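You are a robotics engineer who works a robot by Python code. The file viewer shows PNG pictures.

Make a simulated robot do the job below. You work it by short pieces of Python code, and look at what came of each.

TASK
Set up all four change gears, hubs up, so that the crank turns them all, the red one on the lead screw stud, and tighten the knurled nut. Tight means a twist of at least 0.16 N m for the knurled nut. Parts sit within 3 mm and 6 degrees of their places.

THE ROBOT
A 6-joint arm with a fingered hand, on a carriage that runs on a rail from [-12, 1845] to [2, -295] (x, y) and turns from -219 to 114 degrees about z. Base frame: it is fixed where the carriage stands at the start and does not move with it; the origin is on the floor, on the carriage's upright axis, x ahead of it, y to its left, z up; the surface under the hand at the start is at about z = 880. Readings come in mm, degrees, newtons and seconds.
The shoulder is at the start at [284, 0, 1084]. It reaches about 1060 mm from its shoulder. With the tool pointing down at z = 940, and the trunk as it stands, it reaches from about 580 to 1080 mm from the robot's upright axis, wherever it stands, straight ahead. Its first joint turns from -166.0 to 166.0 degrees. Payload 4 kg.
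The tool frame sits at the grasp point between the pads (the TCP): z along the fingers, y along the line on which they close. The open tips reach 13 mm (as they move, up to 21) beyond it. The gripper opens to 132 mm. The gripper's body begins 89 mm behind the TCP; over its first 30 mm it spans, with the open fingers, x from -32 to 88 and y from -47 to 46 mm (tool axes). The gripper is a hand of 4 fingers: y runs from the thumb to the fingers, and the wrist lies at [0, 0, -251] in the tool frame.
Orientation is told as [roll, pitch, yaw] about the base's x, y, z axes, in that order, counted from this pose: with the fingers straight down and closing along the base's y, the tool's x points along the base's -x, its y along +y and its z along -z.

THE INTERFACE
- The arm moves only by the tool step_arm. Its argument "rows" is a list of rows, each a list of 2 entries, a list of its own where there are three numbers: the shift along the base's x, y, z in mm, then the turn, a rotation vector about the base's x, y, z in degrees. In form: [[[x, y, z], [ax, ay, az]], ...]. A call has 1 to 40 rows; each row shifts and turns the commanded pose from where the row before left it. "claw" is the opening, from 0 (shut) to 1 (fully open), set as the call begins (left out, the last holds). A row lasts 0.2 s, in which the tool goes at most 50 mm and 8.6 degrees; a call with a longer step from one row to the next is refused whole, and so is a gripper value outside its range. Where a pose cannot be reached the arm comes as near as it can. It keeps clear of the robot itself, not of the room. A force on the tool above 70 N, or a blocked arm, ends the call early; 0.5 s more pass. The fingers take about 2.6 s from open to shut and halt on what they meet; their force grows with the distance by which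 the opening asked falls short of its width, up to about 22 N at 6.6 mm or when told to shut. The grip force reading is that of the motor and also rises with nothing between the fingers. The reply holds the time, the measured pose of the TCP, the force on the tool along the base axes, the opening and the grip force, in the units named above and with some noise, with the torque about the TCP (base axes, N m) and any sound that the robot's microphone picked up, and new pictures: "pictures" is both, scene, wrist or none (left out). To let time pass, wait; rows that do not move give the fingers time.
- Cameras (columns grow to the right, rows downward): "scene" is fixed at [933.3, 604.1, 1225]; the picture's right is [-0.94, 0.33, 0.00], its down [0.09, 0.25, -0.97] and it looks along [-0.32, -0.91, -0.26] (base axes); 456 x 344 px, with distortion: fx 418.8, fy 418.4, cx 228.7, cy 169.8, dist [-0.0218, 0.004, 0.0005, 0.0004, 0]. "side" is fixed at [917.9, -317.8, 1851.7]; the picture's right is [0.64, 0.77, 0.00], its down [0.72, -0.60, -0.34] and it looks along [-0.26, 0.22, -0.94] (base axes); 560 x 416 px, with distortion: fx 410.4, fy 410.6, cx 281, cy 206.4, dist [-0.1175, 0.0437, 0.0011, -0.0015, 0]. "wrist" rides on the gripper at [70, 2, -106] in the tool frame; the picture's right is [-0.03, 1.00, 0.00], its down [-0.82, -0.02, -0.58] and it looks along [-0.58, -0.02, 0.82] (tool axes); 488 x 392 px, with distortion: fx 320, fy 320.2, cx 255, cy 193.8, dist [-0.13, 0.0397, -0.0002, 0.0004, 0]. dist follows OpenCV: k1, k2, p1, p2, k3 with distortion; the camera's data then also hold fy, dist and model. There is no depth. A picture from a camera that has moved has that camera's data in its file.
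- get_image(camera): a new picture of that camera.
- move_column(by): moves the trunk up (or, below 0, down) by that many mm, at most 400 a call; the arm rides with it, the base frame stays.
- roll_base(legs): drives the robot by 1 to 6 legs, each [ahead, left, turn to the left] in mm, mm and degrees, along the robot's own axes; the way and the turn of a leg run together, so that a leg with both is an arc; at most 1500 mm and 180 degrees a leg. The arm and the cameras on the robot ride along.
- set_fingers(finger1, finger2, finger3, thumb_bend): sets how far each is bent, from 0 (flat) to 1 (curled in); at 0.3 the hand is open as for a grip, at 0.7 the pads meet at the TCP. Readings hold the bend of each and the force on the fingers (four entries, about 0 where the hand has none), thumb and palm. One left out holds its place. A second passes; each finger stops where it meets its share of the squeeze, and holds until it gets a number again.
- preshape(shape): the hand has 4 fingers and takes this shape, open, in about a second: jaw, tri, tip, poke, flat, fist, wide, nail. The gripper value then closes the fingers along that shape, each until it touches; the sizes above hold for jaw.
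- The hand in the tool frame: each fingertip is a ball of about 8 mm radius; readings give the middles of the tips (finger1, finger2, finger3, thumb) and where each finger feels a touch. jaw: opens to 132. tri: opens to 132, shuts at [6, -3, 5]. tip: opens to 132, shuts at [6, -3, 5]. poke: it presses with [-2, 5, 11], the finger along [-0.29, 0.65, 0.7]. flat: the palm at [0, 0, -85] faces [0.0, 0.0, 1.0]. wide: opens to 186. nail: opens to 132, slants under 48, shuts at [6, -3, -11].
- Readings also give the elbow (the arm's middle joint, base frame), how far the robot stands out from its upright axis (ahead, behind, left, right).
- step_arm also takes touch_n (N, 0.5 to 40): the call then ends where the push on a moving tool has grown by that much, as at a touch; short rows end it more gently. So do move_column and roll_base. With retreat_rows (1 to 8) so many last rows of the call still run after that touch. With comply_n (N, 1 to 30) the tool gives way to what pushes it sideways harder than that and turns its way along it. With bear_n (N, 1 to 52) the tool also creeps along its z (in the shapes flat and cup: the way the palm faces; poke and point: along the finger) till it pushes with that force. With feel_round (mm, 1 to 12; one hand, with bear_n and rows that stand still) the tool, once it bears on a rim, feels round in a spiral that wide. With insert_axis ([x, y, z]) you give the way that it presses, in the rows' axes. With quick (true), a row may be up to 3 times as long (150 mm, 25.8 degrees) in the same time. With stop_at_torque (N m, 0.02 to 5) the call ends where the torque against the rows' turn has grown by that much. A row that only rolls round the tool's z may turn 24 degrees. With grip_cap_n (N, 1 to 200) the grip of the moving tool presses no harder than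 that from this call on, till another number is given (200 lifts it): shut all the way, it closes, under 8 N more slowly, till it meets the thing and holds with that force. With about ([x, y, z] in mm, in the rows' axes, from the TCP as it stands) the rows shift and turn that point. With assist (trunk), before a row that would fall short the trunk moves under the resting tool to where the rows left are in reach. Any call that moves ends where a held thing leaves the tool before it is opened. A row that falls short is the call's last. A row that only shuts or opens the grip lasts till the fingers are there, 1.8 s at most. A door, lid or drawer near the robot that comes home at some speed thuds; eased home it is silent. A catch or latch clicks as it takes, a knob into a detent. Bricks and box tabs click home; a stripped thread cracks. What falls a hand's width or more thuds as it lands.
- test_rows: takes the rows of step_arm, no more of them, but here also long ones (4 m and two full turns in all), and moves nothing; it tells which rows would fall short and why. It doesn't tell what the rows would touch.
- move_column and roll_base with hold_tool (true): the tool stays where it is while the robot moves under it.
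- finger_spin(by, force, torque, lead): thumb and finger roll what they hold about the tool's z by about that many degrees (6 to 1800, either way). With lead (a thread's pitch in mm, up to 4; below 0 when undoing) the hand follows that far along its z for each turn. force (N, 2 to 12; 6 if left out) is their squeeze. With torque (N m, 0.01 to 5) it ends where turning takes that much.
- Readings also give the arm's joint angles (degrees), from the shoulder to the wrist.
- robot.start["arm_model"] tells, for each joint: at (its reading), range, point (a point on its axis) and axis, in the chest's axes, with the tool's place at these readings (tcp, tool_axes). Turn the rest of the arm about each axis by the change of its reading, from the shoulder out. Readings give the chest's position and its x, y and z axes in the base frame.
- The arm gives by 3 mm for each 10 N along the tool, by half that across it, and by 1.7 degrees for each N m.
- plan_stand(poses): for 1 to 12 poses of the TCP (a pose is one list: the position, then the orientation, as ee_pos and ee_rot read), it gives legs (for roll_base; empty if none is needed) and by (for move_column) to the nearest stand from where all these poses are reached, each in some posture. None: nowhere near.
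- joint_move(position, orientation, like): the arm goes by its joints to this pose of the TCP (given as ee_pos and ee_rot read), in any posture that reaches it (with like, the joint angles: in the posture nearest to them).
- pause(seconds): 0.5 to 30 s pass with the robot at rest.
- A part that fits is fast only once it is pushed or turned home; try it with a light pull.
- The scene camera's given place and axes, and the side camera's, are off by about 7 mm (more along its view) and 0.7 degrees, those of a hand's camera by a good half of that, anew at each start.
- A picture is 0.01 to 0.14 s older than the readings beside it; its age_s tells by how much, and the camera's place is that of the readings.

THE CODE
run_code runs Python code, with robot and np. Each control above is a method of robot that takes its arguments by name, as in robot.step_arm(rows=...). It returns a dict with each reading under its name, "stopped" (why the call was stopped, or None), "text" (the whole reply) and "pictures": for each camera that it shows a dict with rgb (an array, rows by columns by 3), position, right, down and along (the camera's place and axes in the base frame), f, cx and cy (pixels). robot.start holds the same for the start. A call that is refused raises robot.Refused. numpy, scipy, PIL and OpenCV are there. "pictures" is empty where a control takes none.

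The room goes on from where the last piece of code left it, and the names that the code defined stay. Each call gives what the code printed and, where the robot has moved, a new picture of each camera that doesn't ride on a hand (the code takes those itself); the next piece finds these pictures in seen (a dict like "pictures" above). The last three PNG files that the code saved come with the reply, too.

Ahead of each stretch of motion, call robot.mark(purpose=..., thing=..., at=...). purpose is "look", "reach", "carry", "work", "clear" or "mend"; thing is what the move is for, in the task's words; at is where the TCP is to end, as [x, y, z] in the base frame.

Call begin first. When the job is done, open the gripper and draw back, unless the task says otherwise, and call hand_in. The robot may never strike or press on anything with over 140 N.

Request:
begin()

```text
The code runs in /workdir/runs/start0.
time: 0.0
ee_pos: [539.1, 28.2, 1224.8]
ee_rot: [0.0, 0.1, 0.1]
force: [-0.8, 0.1, 0.4]
torque: [0.04, 0.02, 0.0]
grip_width: 132.0
finger_force: 0.1
shape: jaw
bend: [0.3, 0.3, 0.3, 0.3]
finger forces: [0.1, 0.0, 0.1, 0.1, 0.0, 0.0]
fingertips: [[18.9, 73.1, 5.4], [-17.9, 74.0, 5.1], [-17.5, -74.0, 5.9], [18.5, -73.5, 4.6]]
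joint angles: [-6.2, -21.7, 0.0, 120.4, 0.0, 81.4, -83.9]
elbow: [164.5, -14.1, 1493.2]
trunk travel left (down, up): [-400.0, 228.0]
robot x, y, heading: [2.3, 1.6, -0.2]
stands out: [583.0, 300.0, 2075.0, 526.0]
chest position: [284.6, 0.3, 1085.1]
chest axes: [[1.0, 0.0, 0.0], [0.0, 1.0, 0.0], [0.0, 0.0, 1.0]]
at 0 s; pictures: scene, side
```

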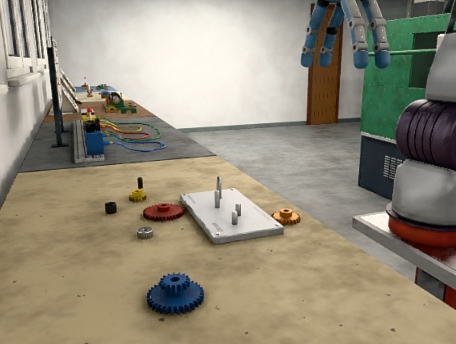

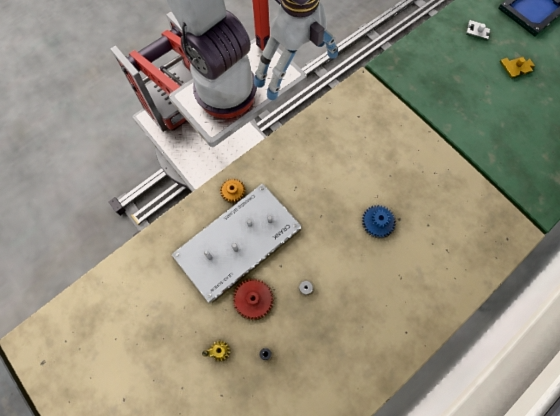

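```python
import numpy as np, cv2, json
from PIL import Image
print(robot.start.keys())
for k,v in robot.start.items():
    if k not in('pictures','text'): print(k,v)
P=robot.start['pictures']
for k,p in P.items():
    print(k,{a:b for a,b in p.items() if a!='rgb'})
def crop(p,box,s,name):
    im=Image.fromarray(p['rgb']).crop(box); im=im.resize((im.width*s,im.height*s),Image.BICUBIC); im.save(name)
crop(P['side'],(160,165,410,375),5,'a.png')
crop(P['scene'],(90,160,320,325),5,'b.png')
w=robot.get_image(camera='wrist')
print(w.keys())
```

```text
dict_keys(['stopped', 'text', 'time', 'ee_pos', 'ee_rot', 'force', 'torque', 'grip_width', 'finger_force', 'shape', 'bend', 'finger forces', 'fingertips', 'joint angles', 'elbow', 'trunk travel left (down, up)', 'robot x, y, heading', 'stands out', 'chest position', 'chest axes', 'pictures', 'arm_model'])
stopped None
time 0.0
ee_pos [539.1, 28.2, 1224.8]
ee_rot [0.0, 0.1, 0.1]
force [-0.8, 0.1, 0.4]
torque [0.04, 0.02, 0.0]
grip_width 132.0
finger_force 0.1
shape jaw
bend [0.3, 0.3, 0.3, 0.3]
finger forces [0.1, 0.0, 0.1, 0.1, 0.0, 0.0]
fingertips [[18.9, 73.1, 5.4], [-17.9, 74.0, 5.1], [-17.5, -74.0, 5.9], [18.5, -73.5, 4.6]]
joint angles [-6.2, -21.7, 0.0, 120.4, 0.0, 81.4, -83.9]
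elbow [164.5, -14.1, 1493.2]
trunk travel left (down, up) [-400.0, 228.0]
robot x, y, heading [2.3, 1.6, -0.2]
stands out [583.0, 300.0, 2075.0, 526.0]
chest position [284.6, 0.3, 1085.1]
chest axes [[1.0, 0.0, 0.0], [0.0, 1.0, 0.0], [0.0, 0.0, 1.0]]
arm_model {'at': [-6.2, -21.73, 0.0, 120.42, 0.02, 81.39, -83.85], 'range': [[-164.0, 164.0], [-84.0, 118.0], [0.0, 0.0], [2.0, 147.0], [-164.0, 164.0], [-115.0, 115.0], [-172.0, 172.0]], 'point': [[0.0, 0.0, -162.5], [0.0, 0.0, 0.0], [-46.8, -5.1, 118.2], [-119.1, -12.9, 408.7], [5.2, 0.6, 430.1], [256.5, 27.9, 391.5], [256.4, 27.9, 321.5]], 'axis': [[0.0, 0.0, -1.0], [-0.1081, 0.9941, 0.0], [0.0, 0.0, 0.0], [-0.1081, 0.9941, 0.0], [0.9827, 0.1068, -0.1511], [-0.108, 0.9941, 0.0003], [-0.0014, 0.0001, -1.0]], 'slides': [False, False, False, False, False, False, False], 'tcp': [256.1, 27.9, 140.1], 'tool_axes': [[-1.0, -0.0009, 0.0014], [-0.0009, 1.0, 0.0001], [-0.0014, 0.0001, -1.0]]}
scene {'position': array([ 933.3,  604.1, 1225. ]), 'right': array([-0.9432,  0.3322,  0.    ]), 'down': array([ 0.0864,  0.2454, -0.9656]), 'along': array([-0.3207, -0.9107, -0.2602]), 'f': 418.8, 'cx': 228.7, 'cy': 169.8, 'fy': 418.4, 'dist': array([-0.0218,  0.004 ,  0.0005,  0.0004,  0.    ]), 'model': 'radial', 'age_s': 0.081}
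wrist {'position': array([ 470.4,   30. , 1331.1]), 'right': array([0.0248, 0.9997, 0.0019]), 'down': array([ 0.8174, -0.0213,  0.5756]), 'along': array([ 0.5756, -0.0127, -0.8176]), 'f': 320.0, 'cx': 255.0, 'cy': 193.8, 'fy': 320.2, 'dist': array([-0.13  ,  0.0397, -0.0002,  0.0004,  0.    ]), 'model': 'radial', 'age_s': 0.051}
side {'position': array([ 917.9, -317.8, 1851.7]), 'right': array([0.6379, 0.7701, 0.    ]), 'down': array([ 0.7244, -0.6001, -0.3393]), 'along': array([-0.2613,  0.2164, -0.9407]), 'f': 410.4, 'cx': 281.0, 'cy': 206.4, 'fy': 410.6, 'dist': array([-0.1175,  0.0437,  0.0011, -0.0015,  0.    ]), 'model': 'radial', 'age_s': 0.108}
dict_keys(['stopped', 'text', 'taken', 'pictures'])
at 0 s; pictures: a.png, b.png
```

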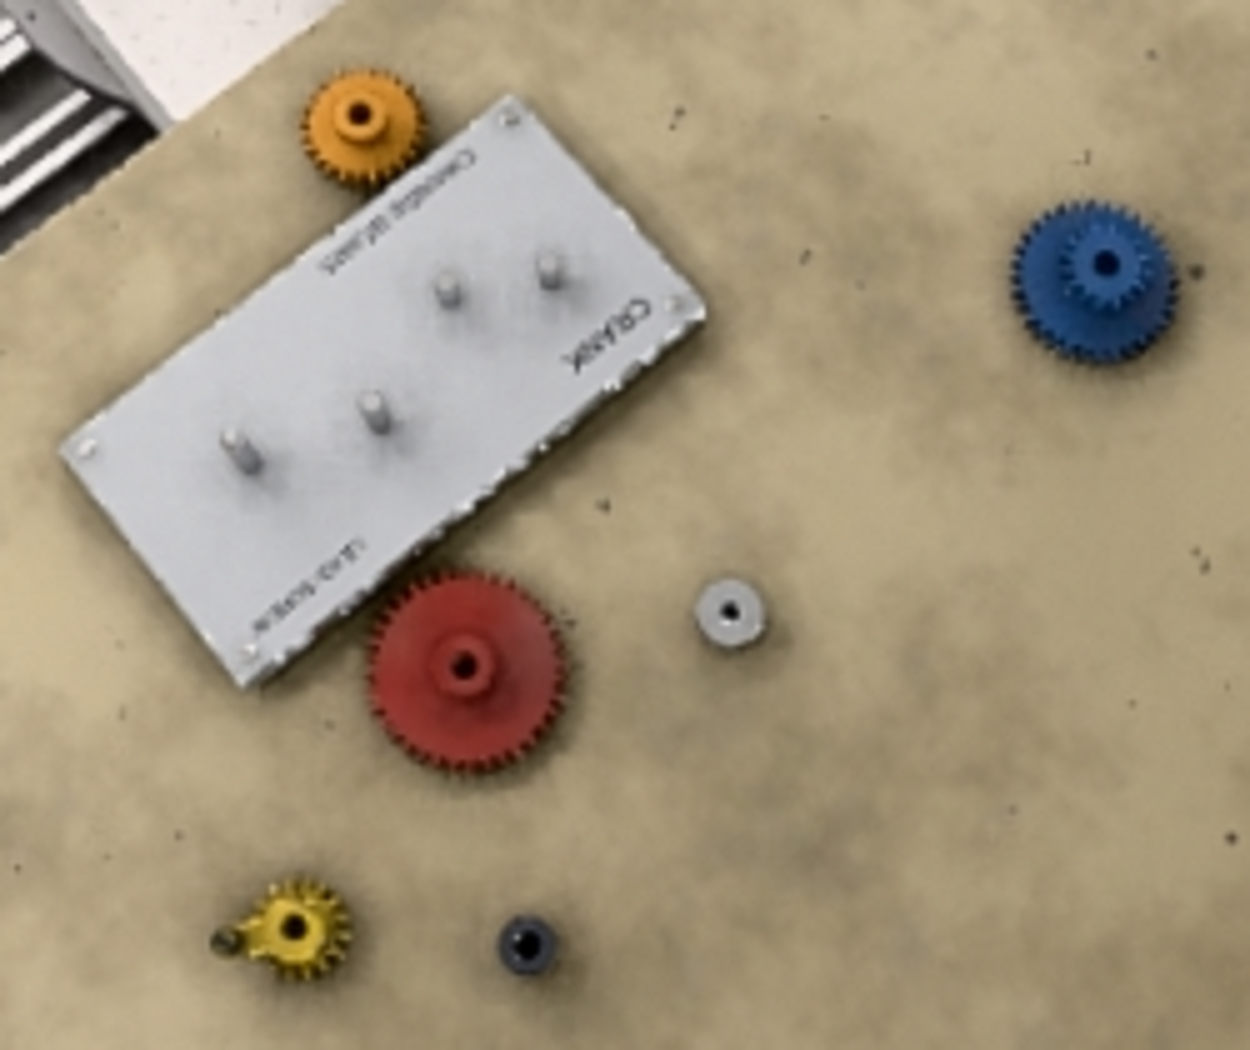

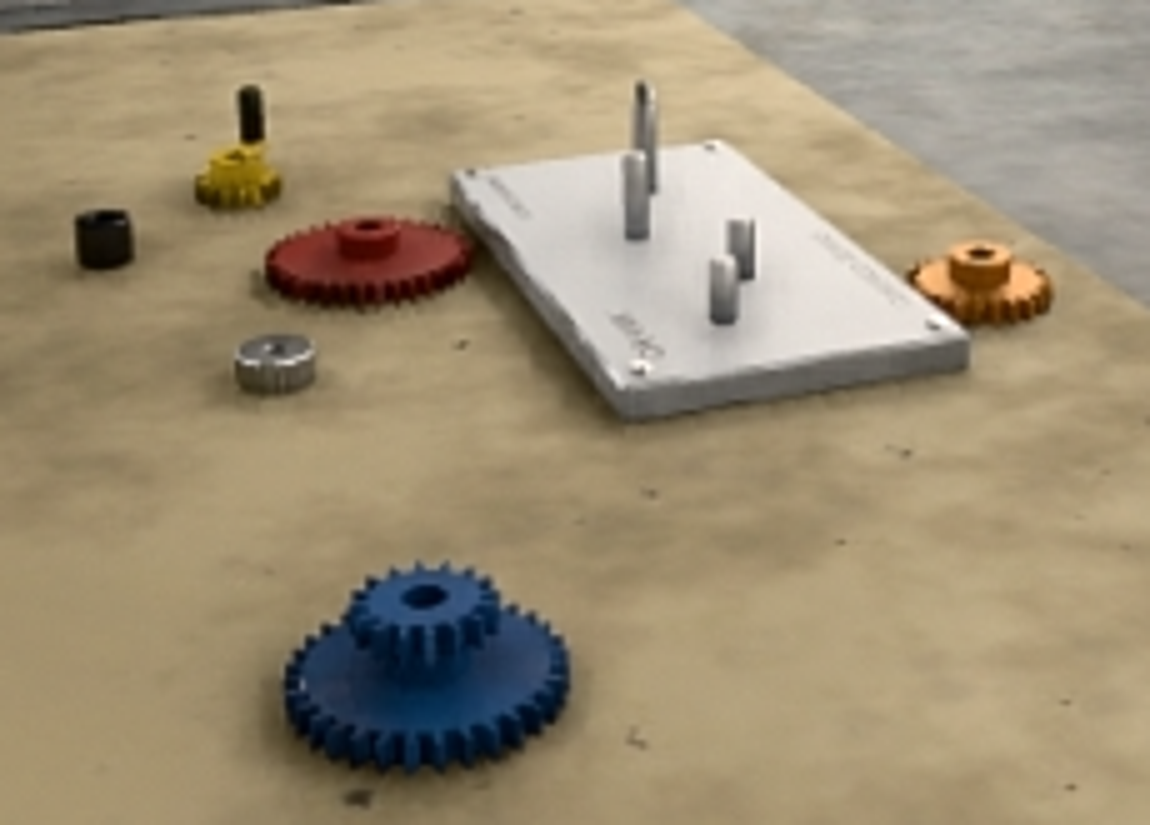

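```python
def K(p): return np.array([[p['f'],0,p['cx']],[0,p.get('fy',p['f']),p['cy']],[0,0,1.]])
def Rm(p): return np.array([p['right'],p['down'],p['along']],float)
def ray(p,uv):
    x=cv2.undistortPointsIter(np.array([[uv]],float),K(p),np.array(p['dist'],float),None,None,(3,50,1e-9))[0,0]
    d=Rm(p).T@np.array([x[0],x[1],1]); return d/np.linalg.norm(d)
def onz(p,uv,z):
    d=ray(p,uv); o=np.array(p['position'],float); return o+d*(z-o[2])/d[2]
def proj(p,X):
    X=np.atleast_2d(np.array(X,float)); c=(X-np.array(p['position']))@Rm(p).T
    return cv2.projectPoints(c,np.zeros(3),np.zeros(3),K(p),np.array(p['dist'],float))[0][:,0]
def tri(obs):
    A=np.zeros((3,3));b=np.zeros(3)
    for p,uv in obs:
        d=ray(p,uv);M=np.eye(3)-np.outer(d,d);A+=M;b+=M@np.array(p['position'])
    X=np.linalg.solve(A,b)
    return X,[np.linalg.norm(np.cross(ray(p,uv),X-p['position'])) for p,uv in obs]
def avg(cam,n=8):
    ps=[robot.get_image(camera=cam)['pictures'][cam] for i in range(n)]
    p=dict(ps[-1]); p['rgb']=np.mean([q['rgb'].astype(float) for q in ps],0).round().astype(np.uint8)
    for k in('position','right','down','along'): p[k]=np.mean([q[k] for q in ps],0)
    return p
S0=avg('side',12);C0=avg('scene',12);W0=avg('wrist',12)
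def crop(p,box,s,name,gam=1.0):
    im=Image.fromarray((255*(p['rgb']/255.)**gam).astype(np.uint8)).crop(box); im=im.resize((im.width*s,im.height*s),Image.LANCZOS); im.save(name)
crop(S0,(160,165,410,375),5,'a.png')
crop(C0,(90,160,320,325),5,'b.png',0.8)
crop(W0,(0,0,488,392),2,'c.png')
sa=lambda x,y:(160+(x+.5)/5-.5,165+(y+.5)/5-.5)
sb=lambda x,y:(90+(x+.5)/5-.5,160+(y+.5)/5-.5)
pts={'blue':((1106,263),(425,596)),'red':((464,665),(369,224)),'orange':((360,113),(980,251)),'nut':((730,610),(275,346)),'spacer':((527,944),(104,216)),'yellow':((294,928),(236,156)),'knob':((224,941),(250,88)),
's1':((549,265),(723,259)),'s2':((447,281),(741,220)),'s3':((371,401),(634,154)),'s4':((231,437),(644,84)),
'c1':((706,312),(622,390)),'c2':((511,94),(968,336)),'c3':((60,450),(720,141)),'c4':((243,686),(452,172))}
for k,(a,b) in pts.items():
    X,e=tri([(S0,sa(*a)),(C0,sb(*b))]);print(k,X.round(1),np.round(e,1))
```

```text
blue [830.1  66.6 915.4] [3.2 3.2]
red [ 779.2 -290.7  901.6] [3.9 3.9]
orange [ 534.5 -161.7  903.9] [1.9 1.9]
nut [ 837.9 -179.7  895.2] [3.4 3.4]
spacer [ 892.5 -346.   900.6] [4.4 4.4]
yellow [ 822.  -421.7  898.8] [3.9 3.9]
knob [ 810.1 -445.5  926.9] [3.8 3.8]
s1 [ 661.3 -142.7  922.8] [2.8 2.8]
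s2 [ 637.  -185.2  922.4] [2.2 2.2]
s3 [ 664.1 -250.   935.2] [2.2 2.2]
s4 [ 640.3 -310.   949.2] [2.8 2.8]
c1 [720.5 -93.7 895. ] [3.5 3.5]
c2 [572.6 -95.4 896. ] [1.3 1.3]
c3 [ 576.5 -377.4  894. ] [2.4 2.4]
c4 [ 721.1 -375.5  893.4] [3.6 3.6]
at 0 s; pictures: a.png, b.png, c.png
```

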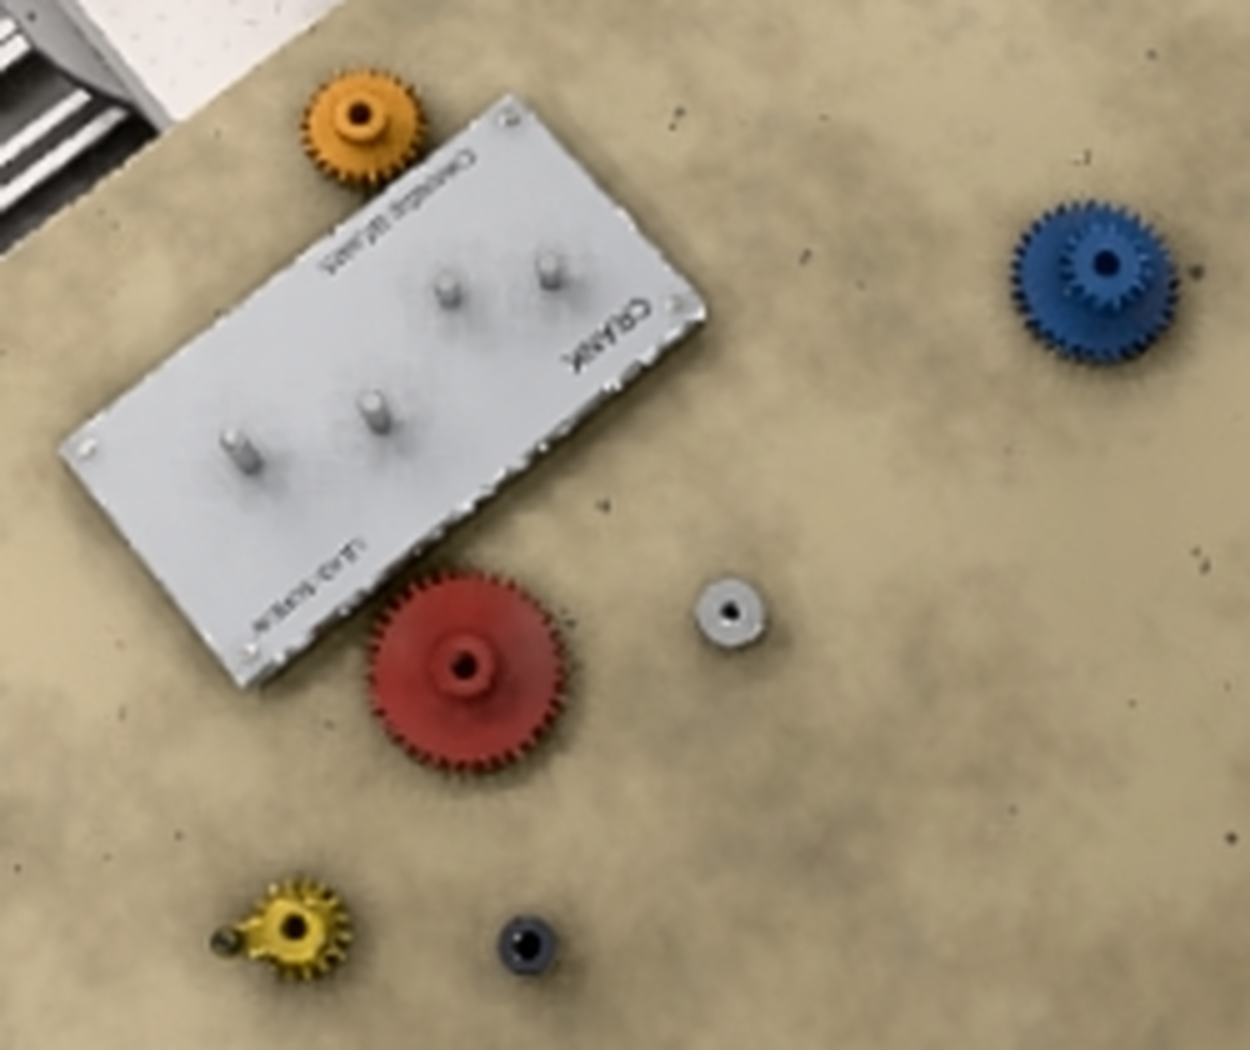

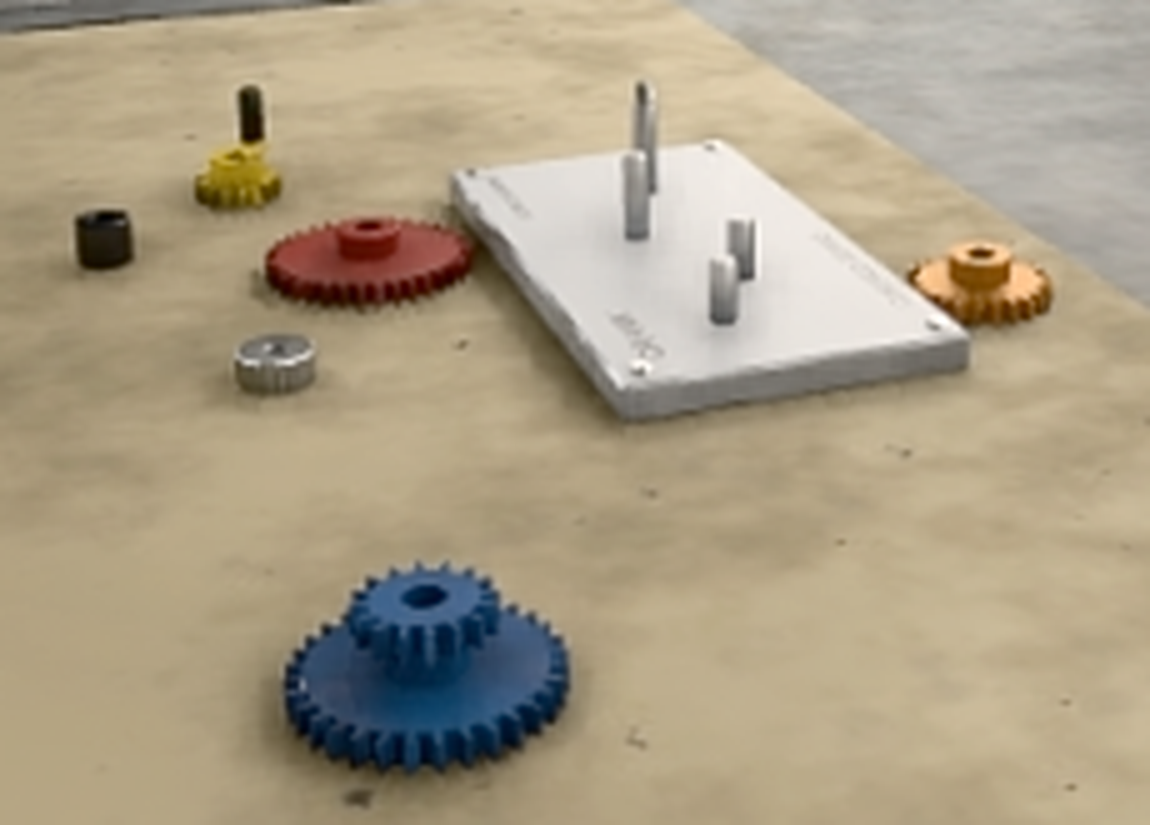

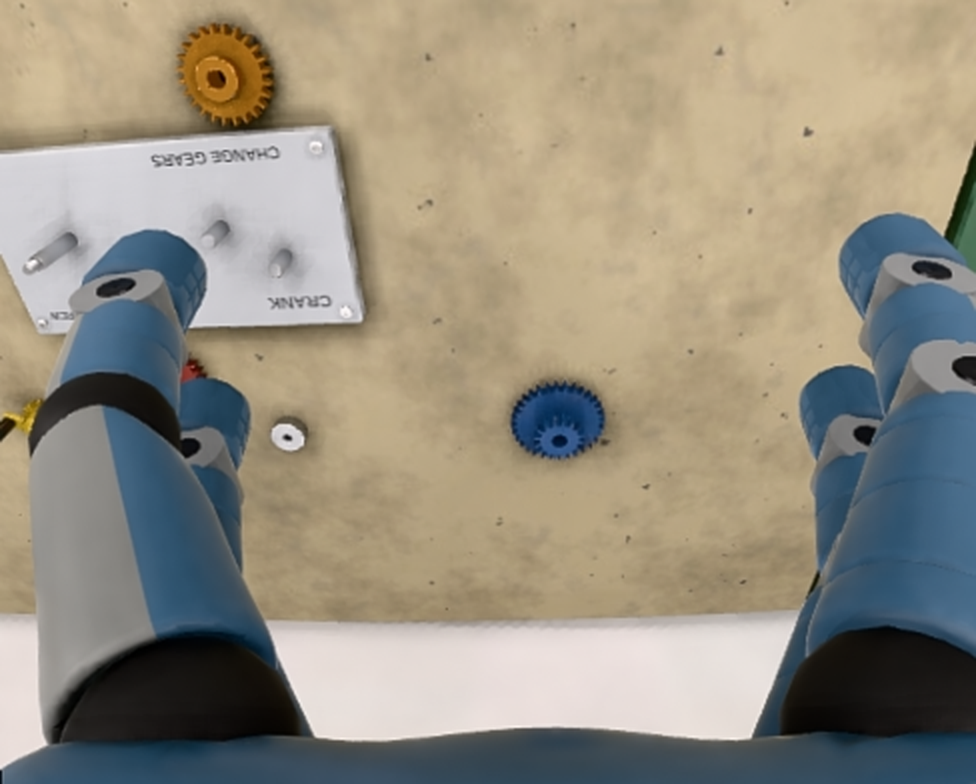

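```python
sc=lambda x,y:((x+.5)/2-.5,(y+.5)/2-.5)
wp={'blue':(559,440),'orange':(216,78),'nut':(288,437),'s1':(277,270),'s2':(208,241),'s4':(30,267),'c1':(363,321),'c2':(331,127)}
for k,uv in wp.items():
    X,e=tri([(S0,sa(*pts[k][0])),(C0,sb(*pts[k][1])),(W0,sc(*uv))]);print(k,X.round(1),np.round(e,1), onz(W0,sc(*uv),X[2]).round(1))
for yaw in (0,-60,60,90,-90):
    poses=[[830,67,915,0,0,yaw],[534,-162,900,0,0,yaw],[779,-291,900,0,0,yaw],[822,-422,900,0,0,yaw],[892,-346,895,0,0,yaw],[661,-143,915,0,0,yaw],[640,-310,990,0,0,yaw]]
    r=robot.plan_stand(poses=poses);print(yaw,r['text'])
print(robot.test_rows(rows=[[[-5,-190,-270],[0,0,0]],[[0,0,-60],[0,0,0]]])['text'])
```

```text
blue [827.8  65.  911.2] [5.9 3.3 5.2] [821.2  63.5 911.2]
orange [ 531.  -161.4  900.9] [4.  3.5 5.1] [ 526.3 -158.9  900.9]
nut [ 835.6 -180.7  891. ] [5.5 3.9 5.1] [ 829.  -179.3  891. ]
s1 [ 658.6 -142.2  919.3] [4.4 3.9 4.9] [ 653.6 -139.5  919.3]
s2 [ 634.  -185.9  919.3] [4.1 3.1 4.4] [ 629.3 -184.4  919.3]
s4 [ 636.8 -310.8  944.9] [4.9 4.5 5.6] [ 630.9 -307.1  944.9]
c1 [717.8 -93.5 891.3] [5.3 4.  5. ] [712.3 -91.5 891.3]
c2 [568.7 -94.5 892.6] [3.7 4.3 6.1] [563.2 -91.3 892.6]
0 legs: [[1.0, -143.5, 0.0]]
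by: -200.0
-60 legs: [[1.0, -143.5, 0.0]]
by: -200.0
60 legs: [[1.5, -218.5, 0.0]]
by: -200.0
90 legs: []
by: -100.0
-90 legs: [[1.0, -143.5, 0.0]]
by: -200.0
would fall short: row 2 (row 2: joint 3 at its end (1 is at the shoulder); short by 10.0 mm and 0.0 degrees; the last pose is in reach with the trunk moved by 50.0 mm; with assist the robot looks for a place from which the rows are in reach)
fingertips at the last pose, as now bent (base frame): [[517.0, -88.0, 890.0], [553.0, -88.0, 890.0], [553.0, -236.0, 890.0], [517.0, -236.0, 890.0]]
at 0 s; pictures: scene, side
```

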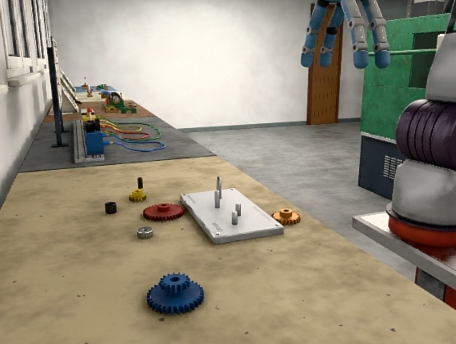

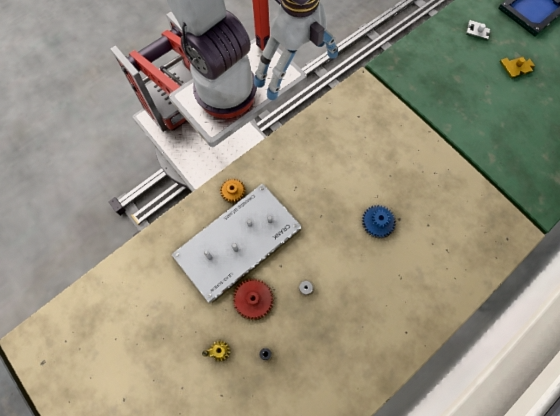

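```python
from scipy.spatial.transform import Rotation as Rot
LOG=[]
def show(r,keys=('stopped','time','ee_pos','ee_rot','force','torque','grip_width','finger_force','finger forces','fingertips')):
    global last
    last=r;LOG.append({k:v for k,v in r.items() if k!='pictures'})
    print(' | '.join(f"{k}: {r.get(k)}" for k in keys))
robot.mark(purpose='reach',thing='blue change gear',at=[824,65,905])
r=robot.move_column(by=-120);show(r)
r=robot.preshape(shape='tri');show(r);print(r['text'])
W1=avg('wrist',8);crop(W1,(0,0,488,392),2,'c.png')
```

```text
stopped: None | time: 2.0 | ee_pos: [540.1, 26.8, 1104.8] | ee_rot: [0.0, 0.1, 0.1] | force: [-0.3, 0.6, -0.5] | torque: [0.02, 0.03, 0.02] | grip_width: 132.0 | finger_force: 0.1 | finger forces: [0.0, 0.0, 0.1, 0.0, 0.1, 0.0] | fingertips: [[18.9, 73.1, 5.4], [-17.9, 74.0, 5.1], [-17.5, -74.0, 5.9], [18.5, -73.5, 4.6]]
stopped: None | time: 3.0 | ee_pos: [540.1, 26.8, 1104.5] | ee_rot: [0.0, 0.1, 0.1] | force: [1.4, -0.3, 0.5] | torque: [0.0, -0.01, -0.02] | grip_width: 132.0 | finger_force: 0.1 | finger forces: [0.0, 0.0, 0.0, 0.0, 0.0, 0.0] | fingertips: [[18.9, 73.1, 5.4], [-17.9, 74.0, 5.1], [-17.5, -74.0, 5.9], [18.5, -73.5, 4.6]]
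time: 3.0
ee_pos: [540.1, 26.8, 1104.5]
ee_rot: [0.0, 0.1, 0.1]
force: [1.4, -0.3, 0.5]
torque: [0.0, -0.01, -0.02]
grip_width: 132.0
finger_force: 0.1
shape: tri
bend: [0.3, 0.3, 0.3, 0.3]
finger forces: [0.0, 0.0, 0.0, 0.0, 0.0, 0.0]
fingertips: [[18.9, 73.1, 5.4], [-17.9, 74.0, 5.1], [-17.5, -74.0, 5.9], [18.5, -73.5, 4.6]]
joint angles: [-7.0, -26.2, 0.0, 123.5, 0.0, 82.8, -83.1]
elbow: [163.1, -15.5, 1365.9]
trunk travel left (down, up): [-280.0, 348.0]
robot x, y, heading: [2.3, 1.6, -0.2]
stands out: [584.0, 300.0, 2075.0, 526.0]
chest position: [315.3, -0.0, 966.1]
chest axes: [[1.0, 0.0, 0.0], [0.0, 1.0, 0.0], [0.0, 0.0, 1.0]]
at 3 s; pictures: scene, side, c.png
```

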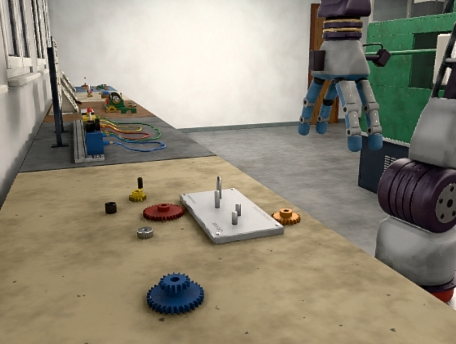

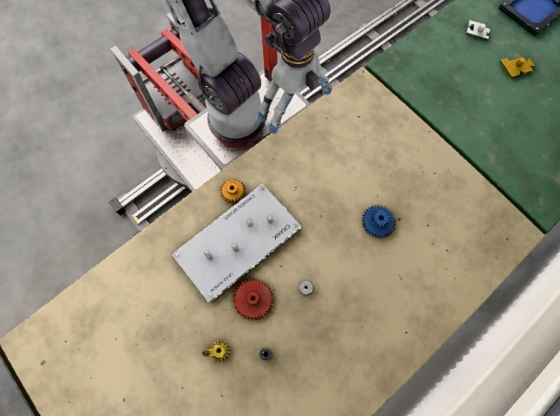

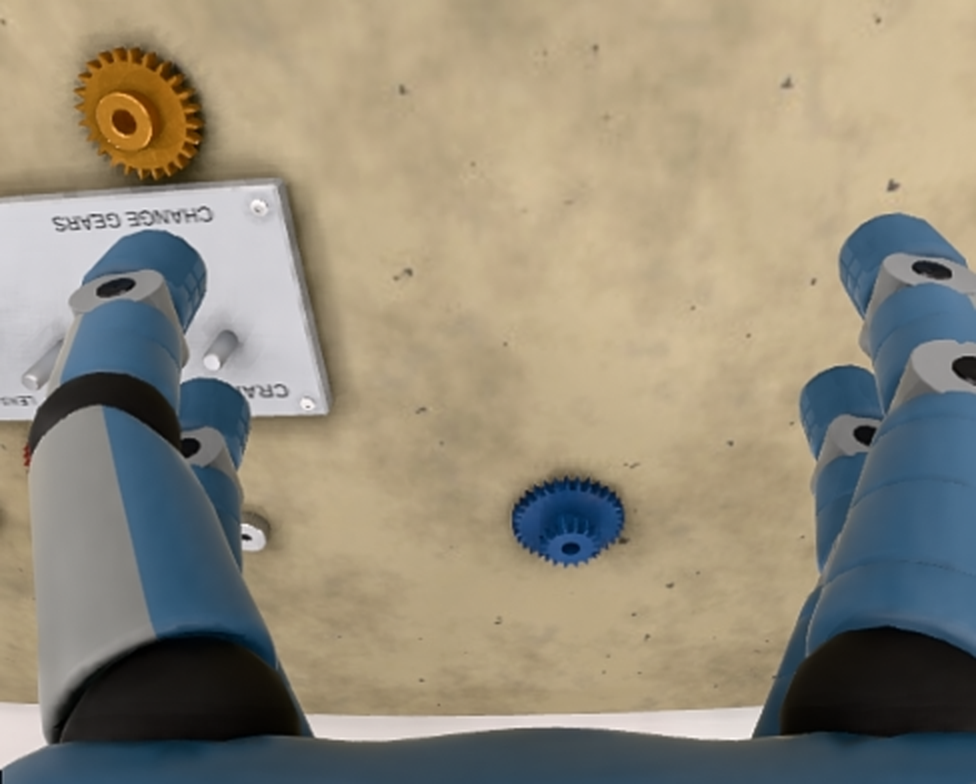

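```python
R0=np.diag([-1.,1,-1])
def Rof(rpy): return Rot.from_euler('xyz',rpy,degrees=True).as_matrix()@R0
def cur(): return np.array(last['ee_pos'],float),np.array(last['ee_rot'],float)
def path(wps,rot=None,v=40,w=7.5,rfrac=(0,1),round_r=25):
    """smooth rows through waypoints; the turn is spread over rfrac of the way"""
    p0,r0=cur(); P=[p0]+[np.array(q,float) for q in wps]
    D=[P[0]]
    for i in range(1,len(P)-1):
        a,b,c=P[i-1],P[i],P[i+1]; la=np.linalg.norm(b-a);lc=np.linalg.norm(c-b)
        ra=min(round_r,la*(0.6 if i==1 else .5));rc=min(round_r,lc*(0.6 if i==len(P)-2 else .5))
        s=b+(a-b)*ra/la;e=b+(c-b)*rc/lc
        for t in np.linspace(0,1,9): D.append((1-t)**2*s+2*t*(1-t)*b+t*t*e)
    D.append(P[-1]);D=np.array(D);L=np.r_[0,np.cumsum(np.linalg.norm(np.diff(D,axis=0),axis=1))]
    rv=np.zeros(3) if rot is None else Rot.from_matrix(Rof(rot)@Rof(r0).T).as_rotvec(degrees=True)
    for n in range(2,41):
        t=np.linspace(0,1,n+1); s=0.5*t+0.5*(t*t*(3-2*t))
        Q=np.array([np.interp(s*L[-1],L,D[:,k]) for k in range(3)]).T
        f=np.clip((t-rfrac[0])/(rfrac[1]-rfrac[0]),0,1)
        dq=np.diff(Q,axis=0);df=np.diff(f)
        if np.linalg.norm(dq,axis=1).max()<=v and df.max()*np.linalg.norm(rv)<=w: break
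    return [[dq[i].tolist(),(rv*df[i]).tolist()] for i in range(n)]
Z=[[0,0,0],[0,0,0]]
VIEWS=[]
def view(name,n=6):
    p=avg('wrist',n);p['ee']=cur();p['tips']=np.array(last['fingertips']);p['name']=name;VIEWS.append(p);return p
W0['ee']=(np.array(robot.start['ee_pos']),np.array(robot.start['ee_rot']));W0['name']='w0';W1['ee']=cur();W1['name']='w1';VIEWS+= [W0,W1]
for k,a,b in[('blue',(559,440),(570,548)),('orange',(216,78),(124,121)),('s1',(277,270),(212,362)),('c1',(363,321),(329,415)),('c2',(331,127),(277,180))]:
    print(k,tri([(W0,sc(*a)),(W1,sc(*b))]))
rows=path([[800,62,1010],[824,64,965]],[0,0,0],round_r=60)
r=robot.step_arm(rows=rows,claw=0.6);show(r)
W2=view('blue_hover');crop(W2,(0,0,488,392),2,'c.png')
```

```text
blue (array([819.98261627,  63.19372211, 912.63358784]), [np.float64(0.16770588880977108), np.float64(0.1677058888097452)])
orange (array([ 526.47983449, -158.24519477,  902.12562541]), [np.float64(0.37484373634744544), np.float64(0.37484373634759155)])
s1 (array([ 648.93232952, -135.81642481,  929.11794763]), [np.float64(0.4248237779457981), np.float64(0.42482377794578086)])
c1 (array([706.65556027, -88.46535616, 901.77490959]), [np.float64(0.1804771116240833), np.float64(0.18047711162408395)])
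c2 (array([562.91673789, -91.14929303, 893.41401886]), [np.float64(0.15176834659419033), np.float64(0.1517683465940251)])
stopped: None | time: 5.5 | ee_pos: [822.9, 64.8, 964.6] | ee_rot: [0.0, 0.2, 0.1] | force: [0.6, 0.1, -0.1] | torque: [-0.03, 0.02, 0.02] | grip_width: 79.1 | finger_force: 0.1 | finger forces: [0.1, 0.0, 0.1, 0.1, 0.0, 0.0] | fingertips: [[17.4, 48.2, 4.9], [-18.3, 48.2, 5.5], [-18.6, -48.3, 4.9], [18.2, -47.9, 5.3]]
at 6 s; pictures: scene, side, c.png
```

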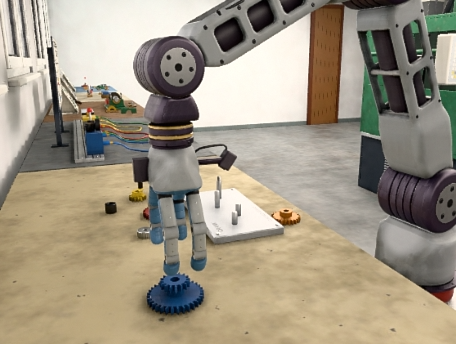

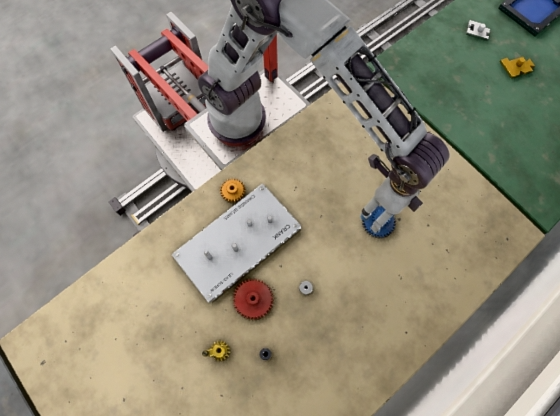

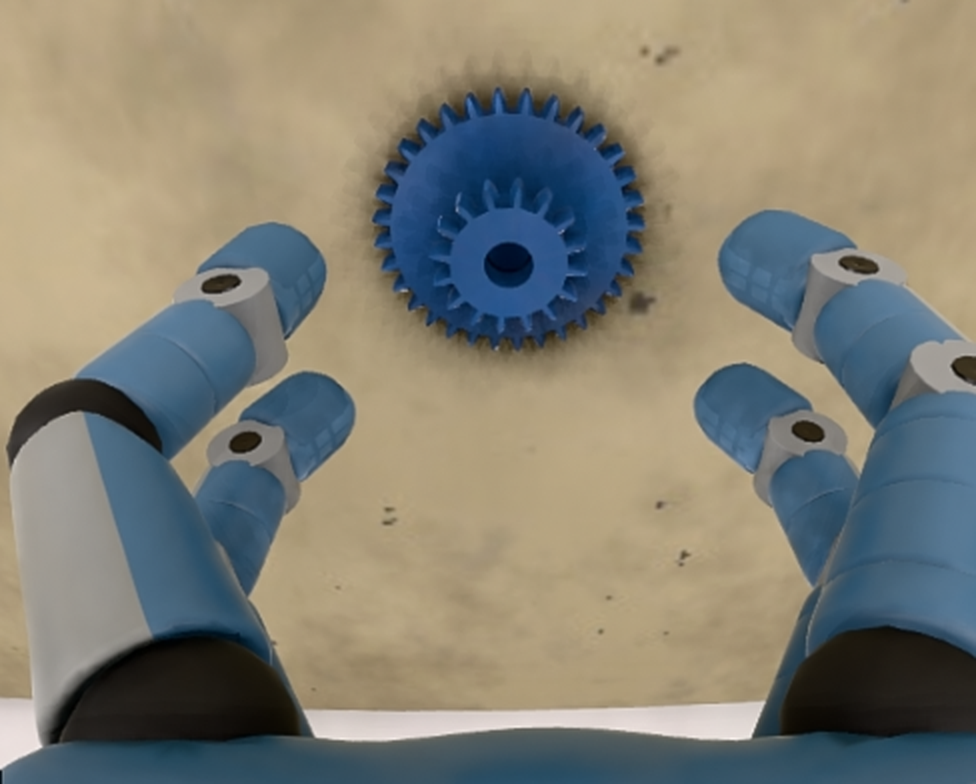

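```python
def ortho(p,c,z,half=50,res=0.125):
    n=int(2*half/res); g=(np.arange(n)+.5)*res-half
    XX,YY=np.meshgrid(g,g,indexing='ij')   # rows: +x, columns: +y
    X=np.c_[c[0]+XX.ravel(),c[1]+YY.ravel(),np.full(n*n,z)]
    uv=projf(p,X).astype(np.float32).reshape(n,n,2)
    return cv2.remap(p['rgb'],uv[...,0],uv[...,1],cv2.INTER_CUBIC)
def projf(p,X):
    c=(np.atleast_2d(X)-np.array(p['position']))@Rm(p).T;x=c[:,0]/c[:,2];y=c[:,1]/c[:,2]
    k1,k2,p1,p2,k3=p['dist'];r2=x*x+y*y;s=1+k1*r2+k2*r2*r2+k3*r2**3
    return np.c_[p['f']*(x*s+2*p1*x*y+p2*(r2+2*x*x))+p['cx'],p['fy']*(y*s+p1*(r2+2*y*y)+2*p2*x*y)+p['cy']]
print(tri([(W0,sc(559,440)),(W1,sc(570,548)),(W2,sc(508,264))]))
crop(W2,(175,35,335,185),7,'a.png',0.6)
im=ortho(W2,(820,63),912);Image.fromarray((255*(im/255.)**.6).astype(np.uint8)).save('b.png')
for t in last['fingertips']:
    X=cur()[0]+Rof(cur()[1])@np.array(t);print(t,(projf(W2,X)[0]+.5)*2)
print({k:W2[k] for k in('position','right','down','along')})
```

```text
(array([830.65534346,  64.74004252, 902.05763356]), [np.float64(1.4961088709697994), np.float64(1.2675688685606454), np.float64(1.141942198271578)])
[17.4, 48.2, 4.9] [749.28772472 262.07845305]
[-18.3, 48.2, 5.5] [719.75482591 408.76277747]
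[-18.6, -48.3, 4.9] [290.84922141 420.43433675]
[18.2, -47.9, 5.3] [252.33283849 270.15152494]
{'position': array([ 755. ,   68.6, 1071.9]), 'right': array([ 2.540e-02,  9.997e-01, -6.000e-04]), 'down': array([ 0.8174, -0.0203,  0.5756]), 'along': array([ 0.5755, -0.0152, -0.8177])}
at 6 s; pictures: a.png, b.png
```

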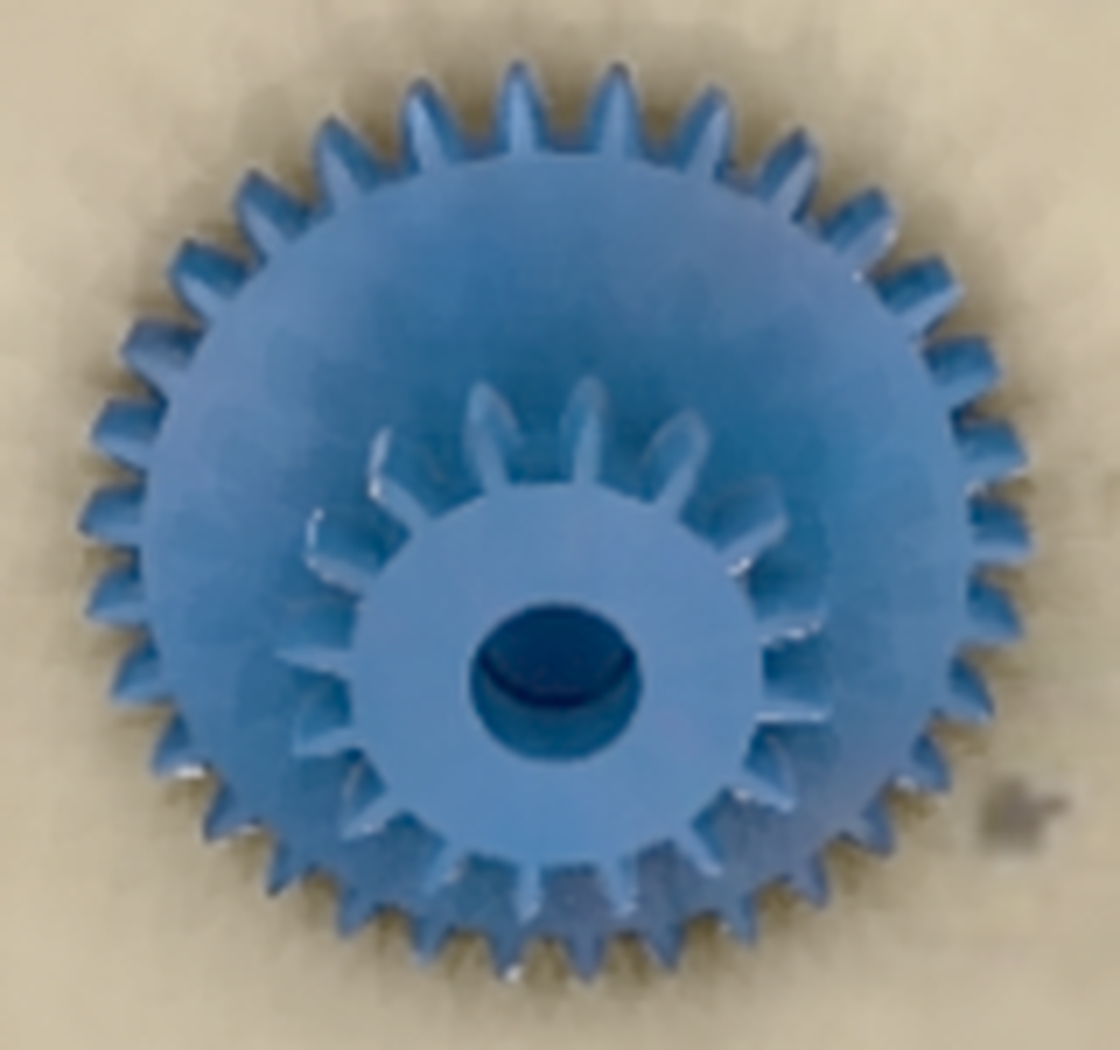

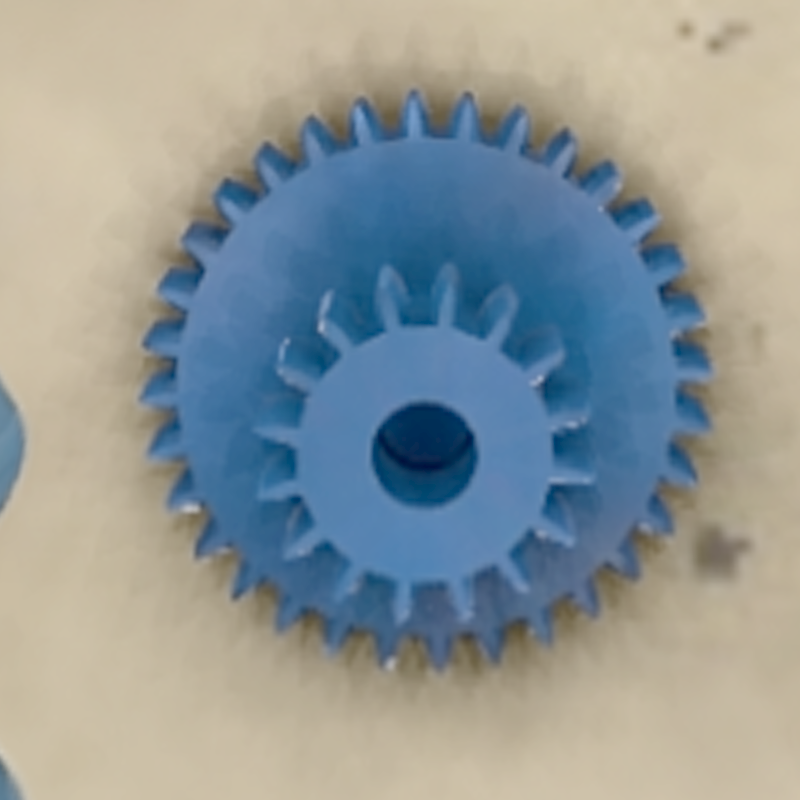

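```python
from scipy.optimize import least_squares
from scipy import ndimage as ndi
def corr(p,d):
    q=dict(p);R=Rm(p);U,_,Vt=np.linalg.svd(R);R=U@Vt
    q['position']=np.array(p['position'])+R.T@d[:3]
    R2=Rot.from_rotvec(d[3:6],degrees=True).as_matrix()@R
    q['right'],q['down'],q['along']=R2;return q
def tablemask(p):
    h=cv2.cvtColor(cv2.GaussianBlur(p['rgb'],(0,0),1.5),cv2.COLOR_RGB2HSV)
    m=(h[...,0]>=15)&(h[...,0]<=27)&(h[...,1]>35)&(h[...,1]<135)
    m=ndi.binary_closing(m,iterations=2);m=ndi.binary_fill_holes(m)&(m|~ndi.binary_opening(~m,iterations=4))
    return ndi.binary_erosion(m,iterations=4)
def specks(p,th=5):
    g=p['rgb'].astype(np.float32).mean(2)
    d=cv2.GaussianBlur(g,(0,0),4)-cv2.GaussianBlur(g,(0,0),0.9)
    m=tablemask(p);lab,n=ndi.label((d>th)&m);out=[]
    for i in range(1,n+1):
        yy,xx=np.nonzero(lab==i);w=d[yy,xx]-th*.6
        if d[yy,xx].max()>th*1.5: out.append([(xx*w).sum()/w.sum(),(yy*w).sum()/w.sum(),d[yy,xx].max(),len(xx)])
    return np.array(out)
for p in (S0,C0,W0,W1,W2):
    p['sp']=specks(p,4);print(len(p['sp']))
import matplotlib;matplotlib.use('Agg');import matplotlib.pyplot as plt
plt.figure(figsize=(11,11))
for p,c in zip((S0,C0,W0,W1,W2),'kgrbm'):
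    X=np.array([onz(p,s[:2],880) for s in p['sp']]);plt.scatter(X[:,1],X[:,0],c=c,s=p['sp'][:,2])
plt.xlim(-550,450);plt.ylim(1200,400);plt.gca().set_aspect(1);plt.tight_layout();plt.savefig('a.png')
```

```text
164
120
96
79
43
Traceback (most recent call last):
  File "code7", line 24, in <module>
    import matplotlib;matplotlib.use('Agg');import matplotlib.pyplot as plt
    ^^^^^^^^^^^^^^^^^
ModuleNotFoundError: No module named 'matplotlib'
at 6 s; pictures: none, as the robot has not moved
```

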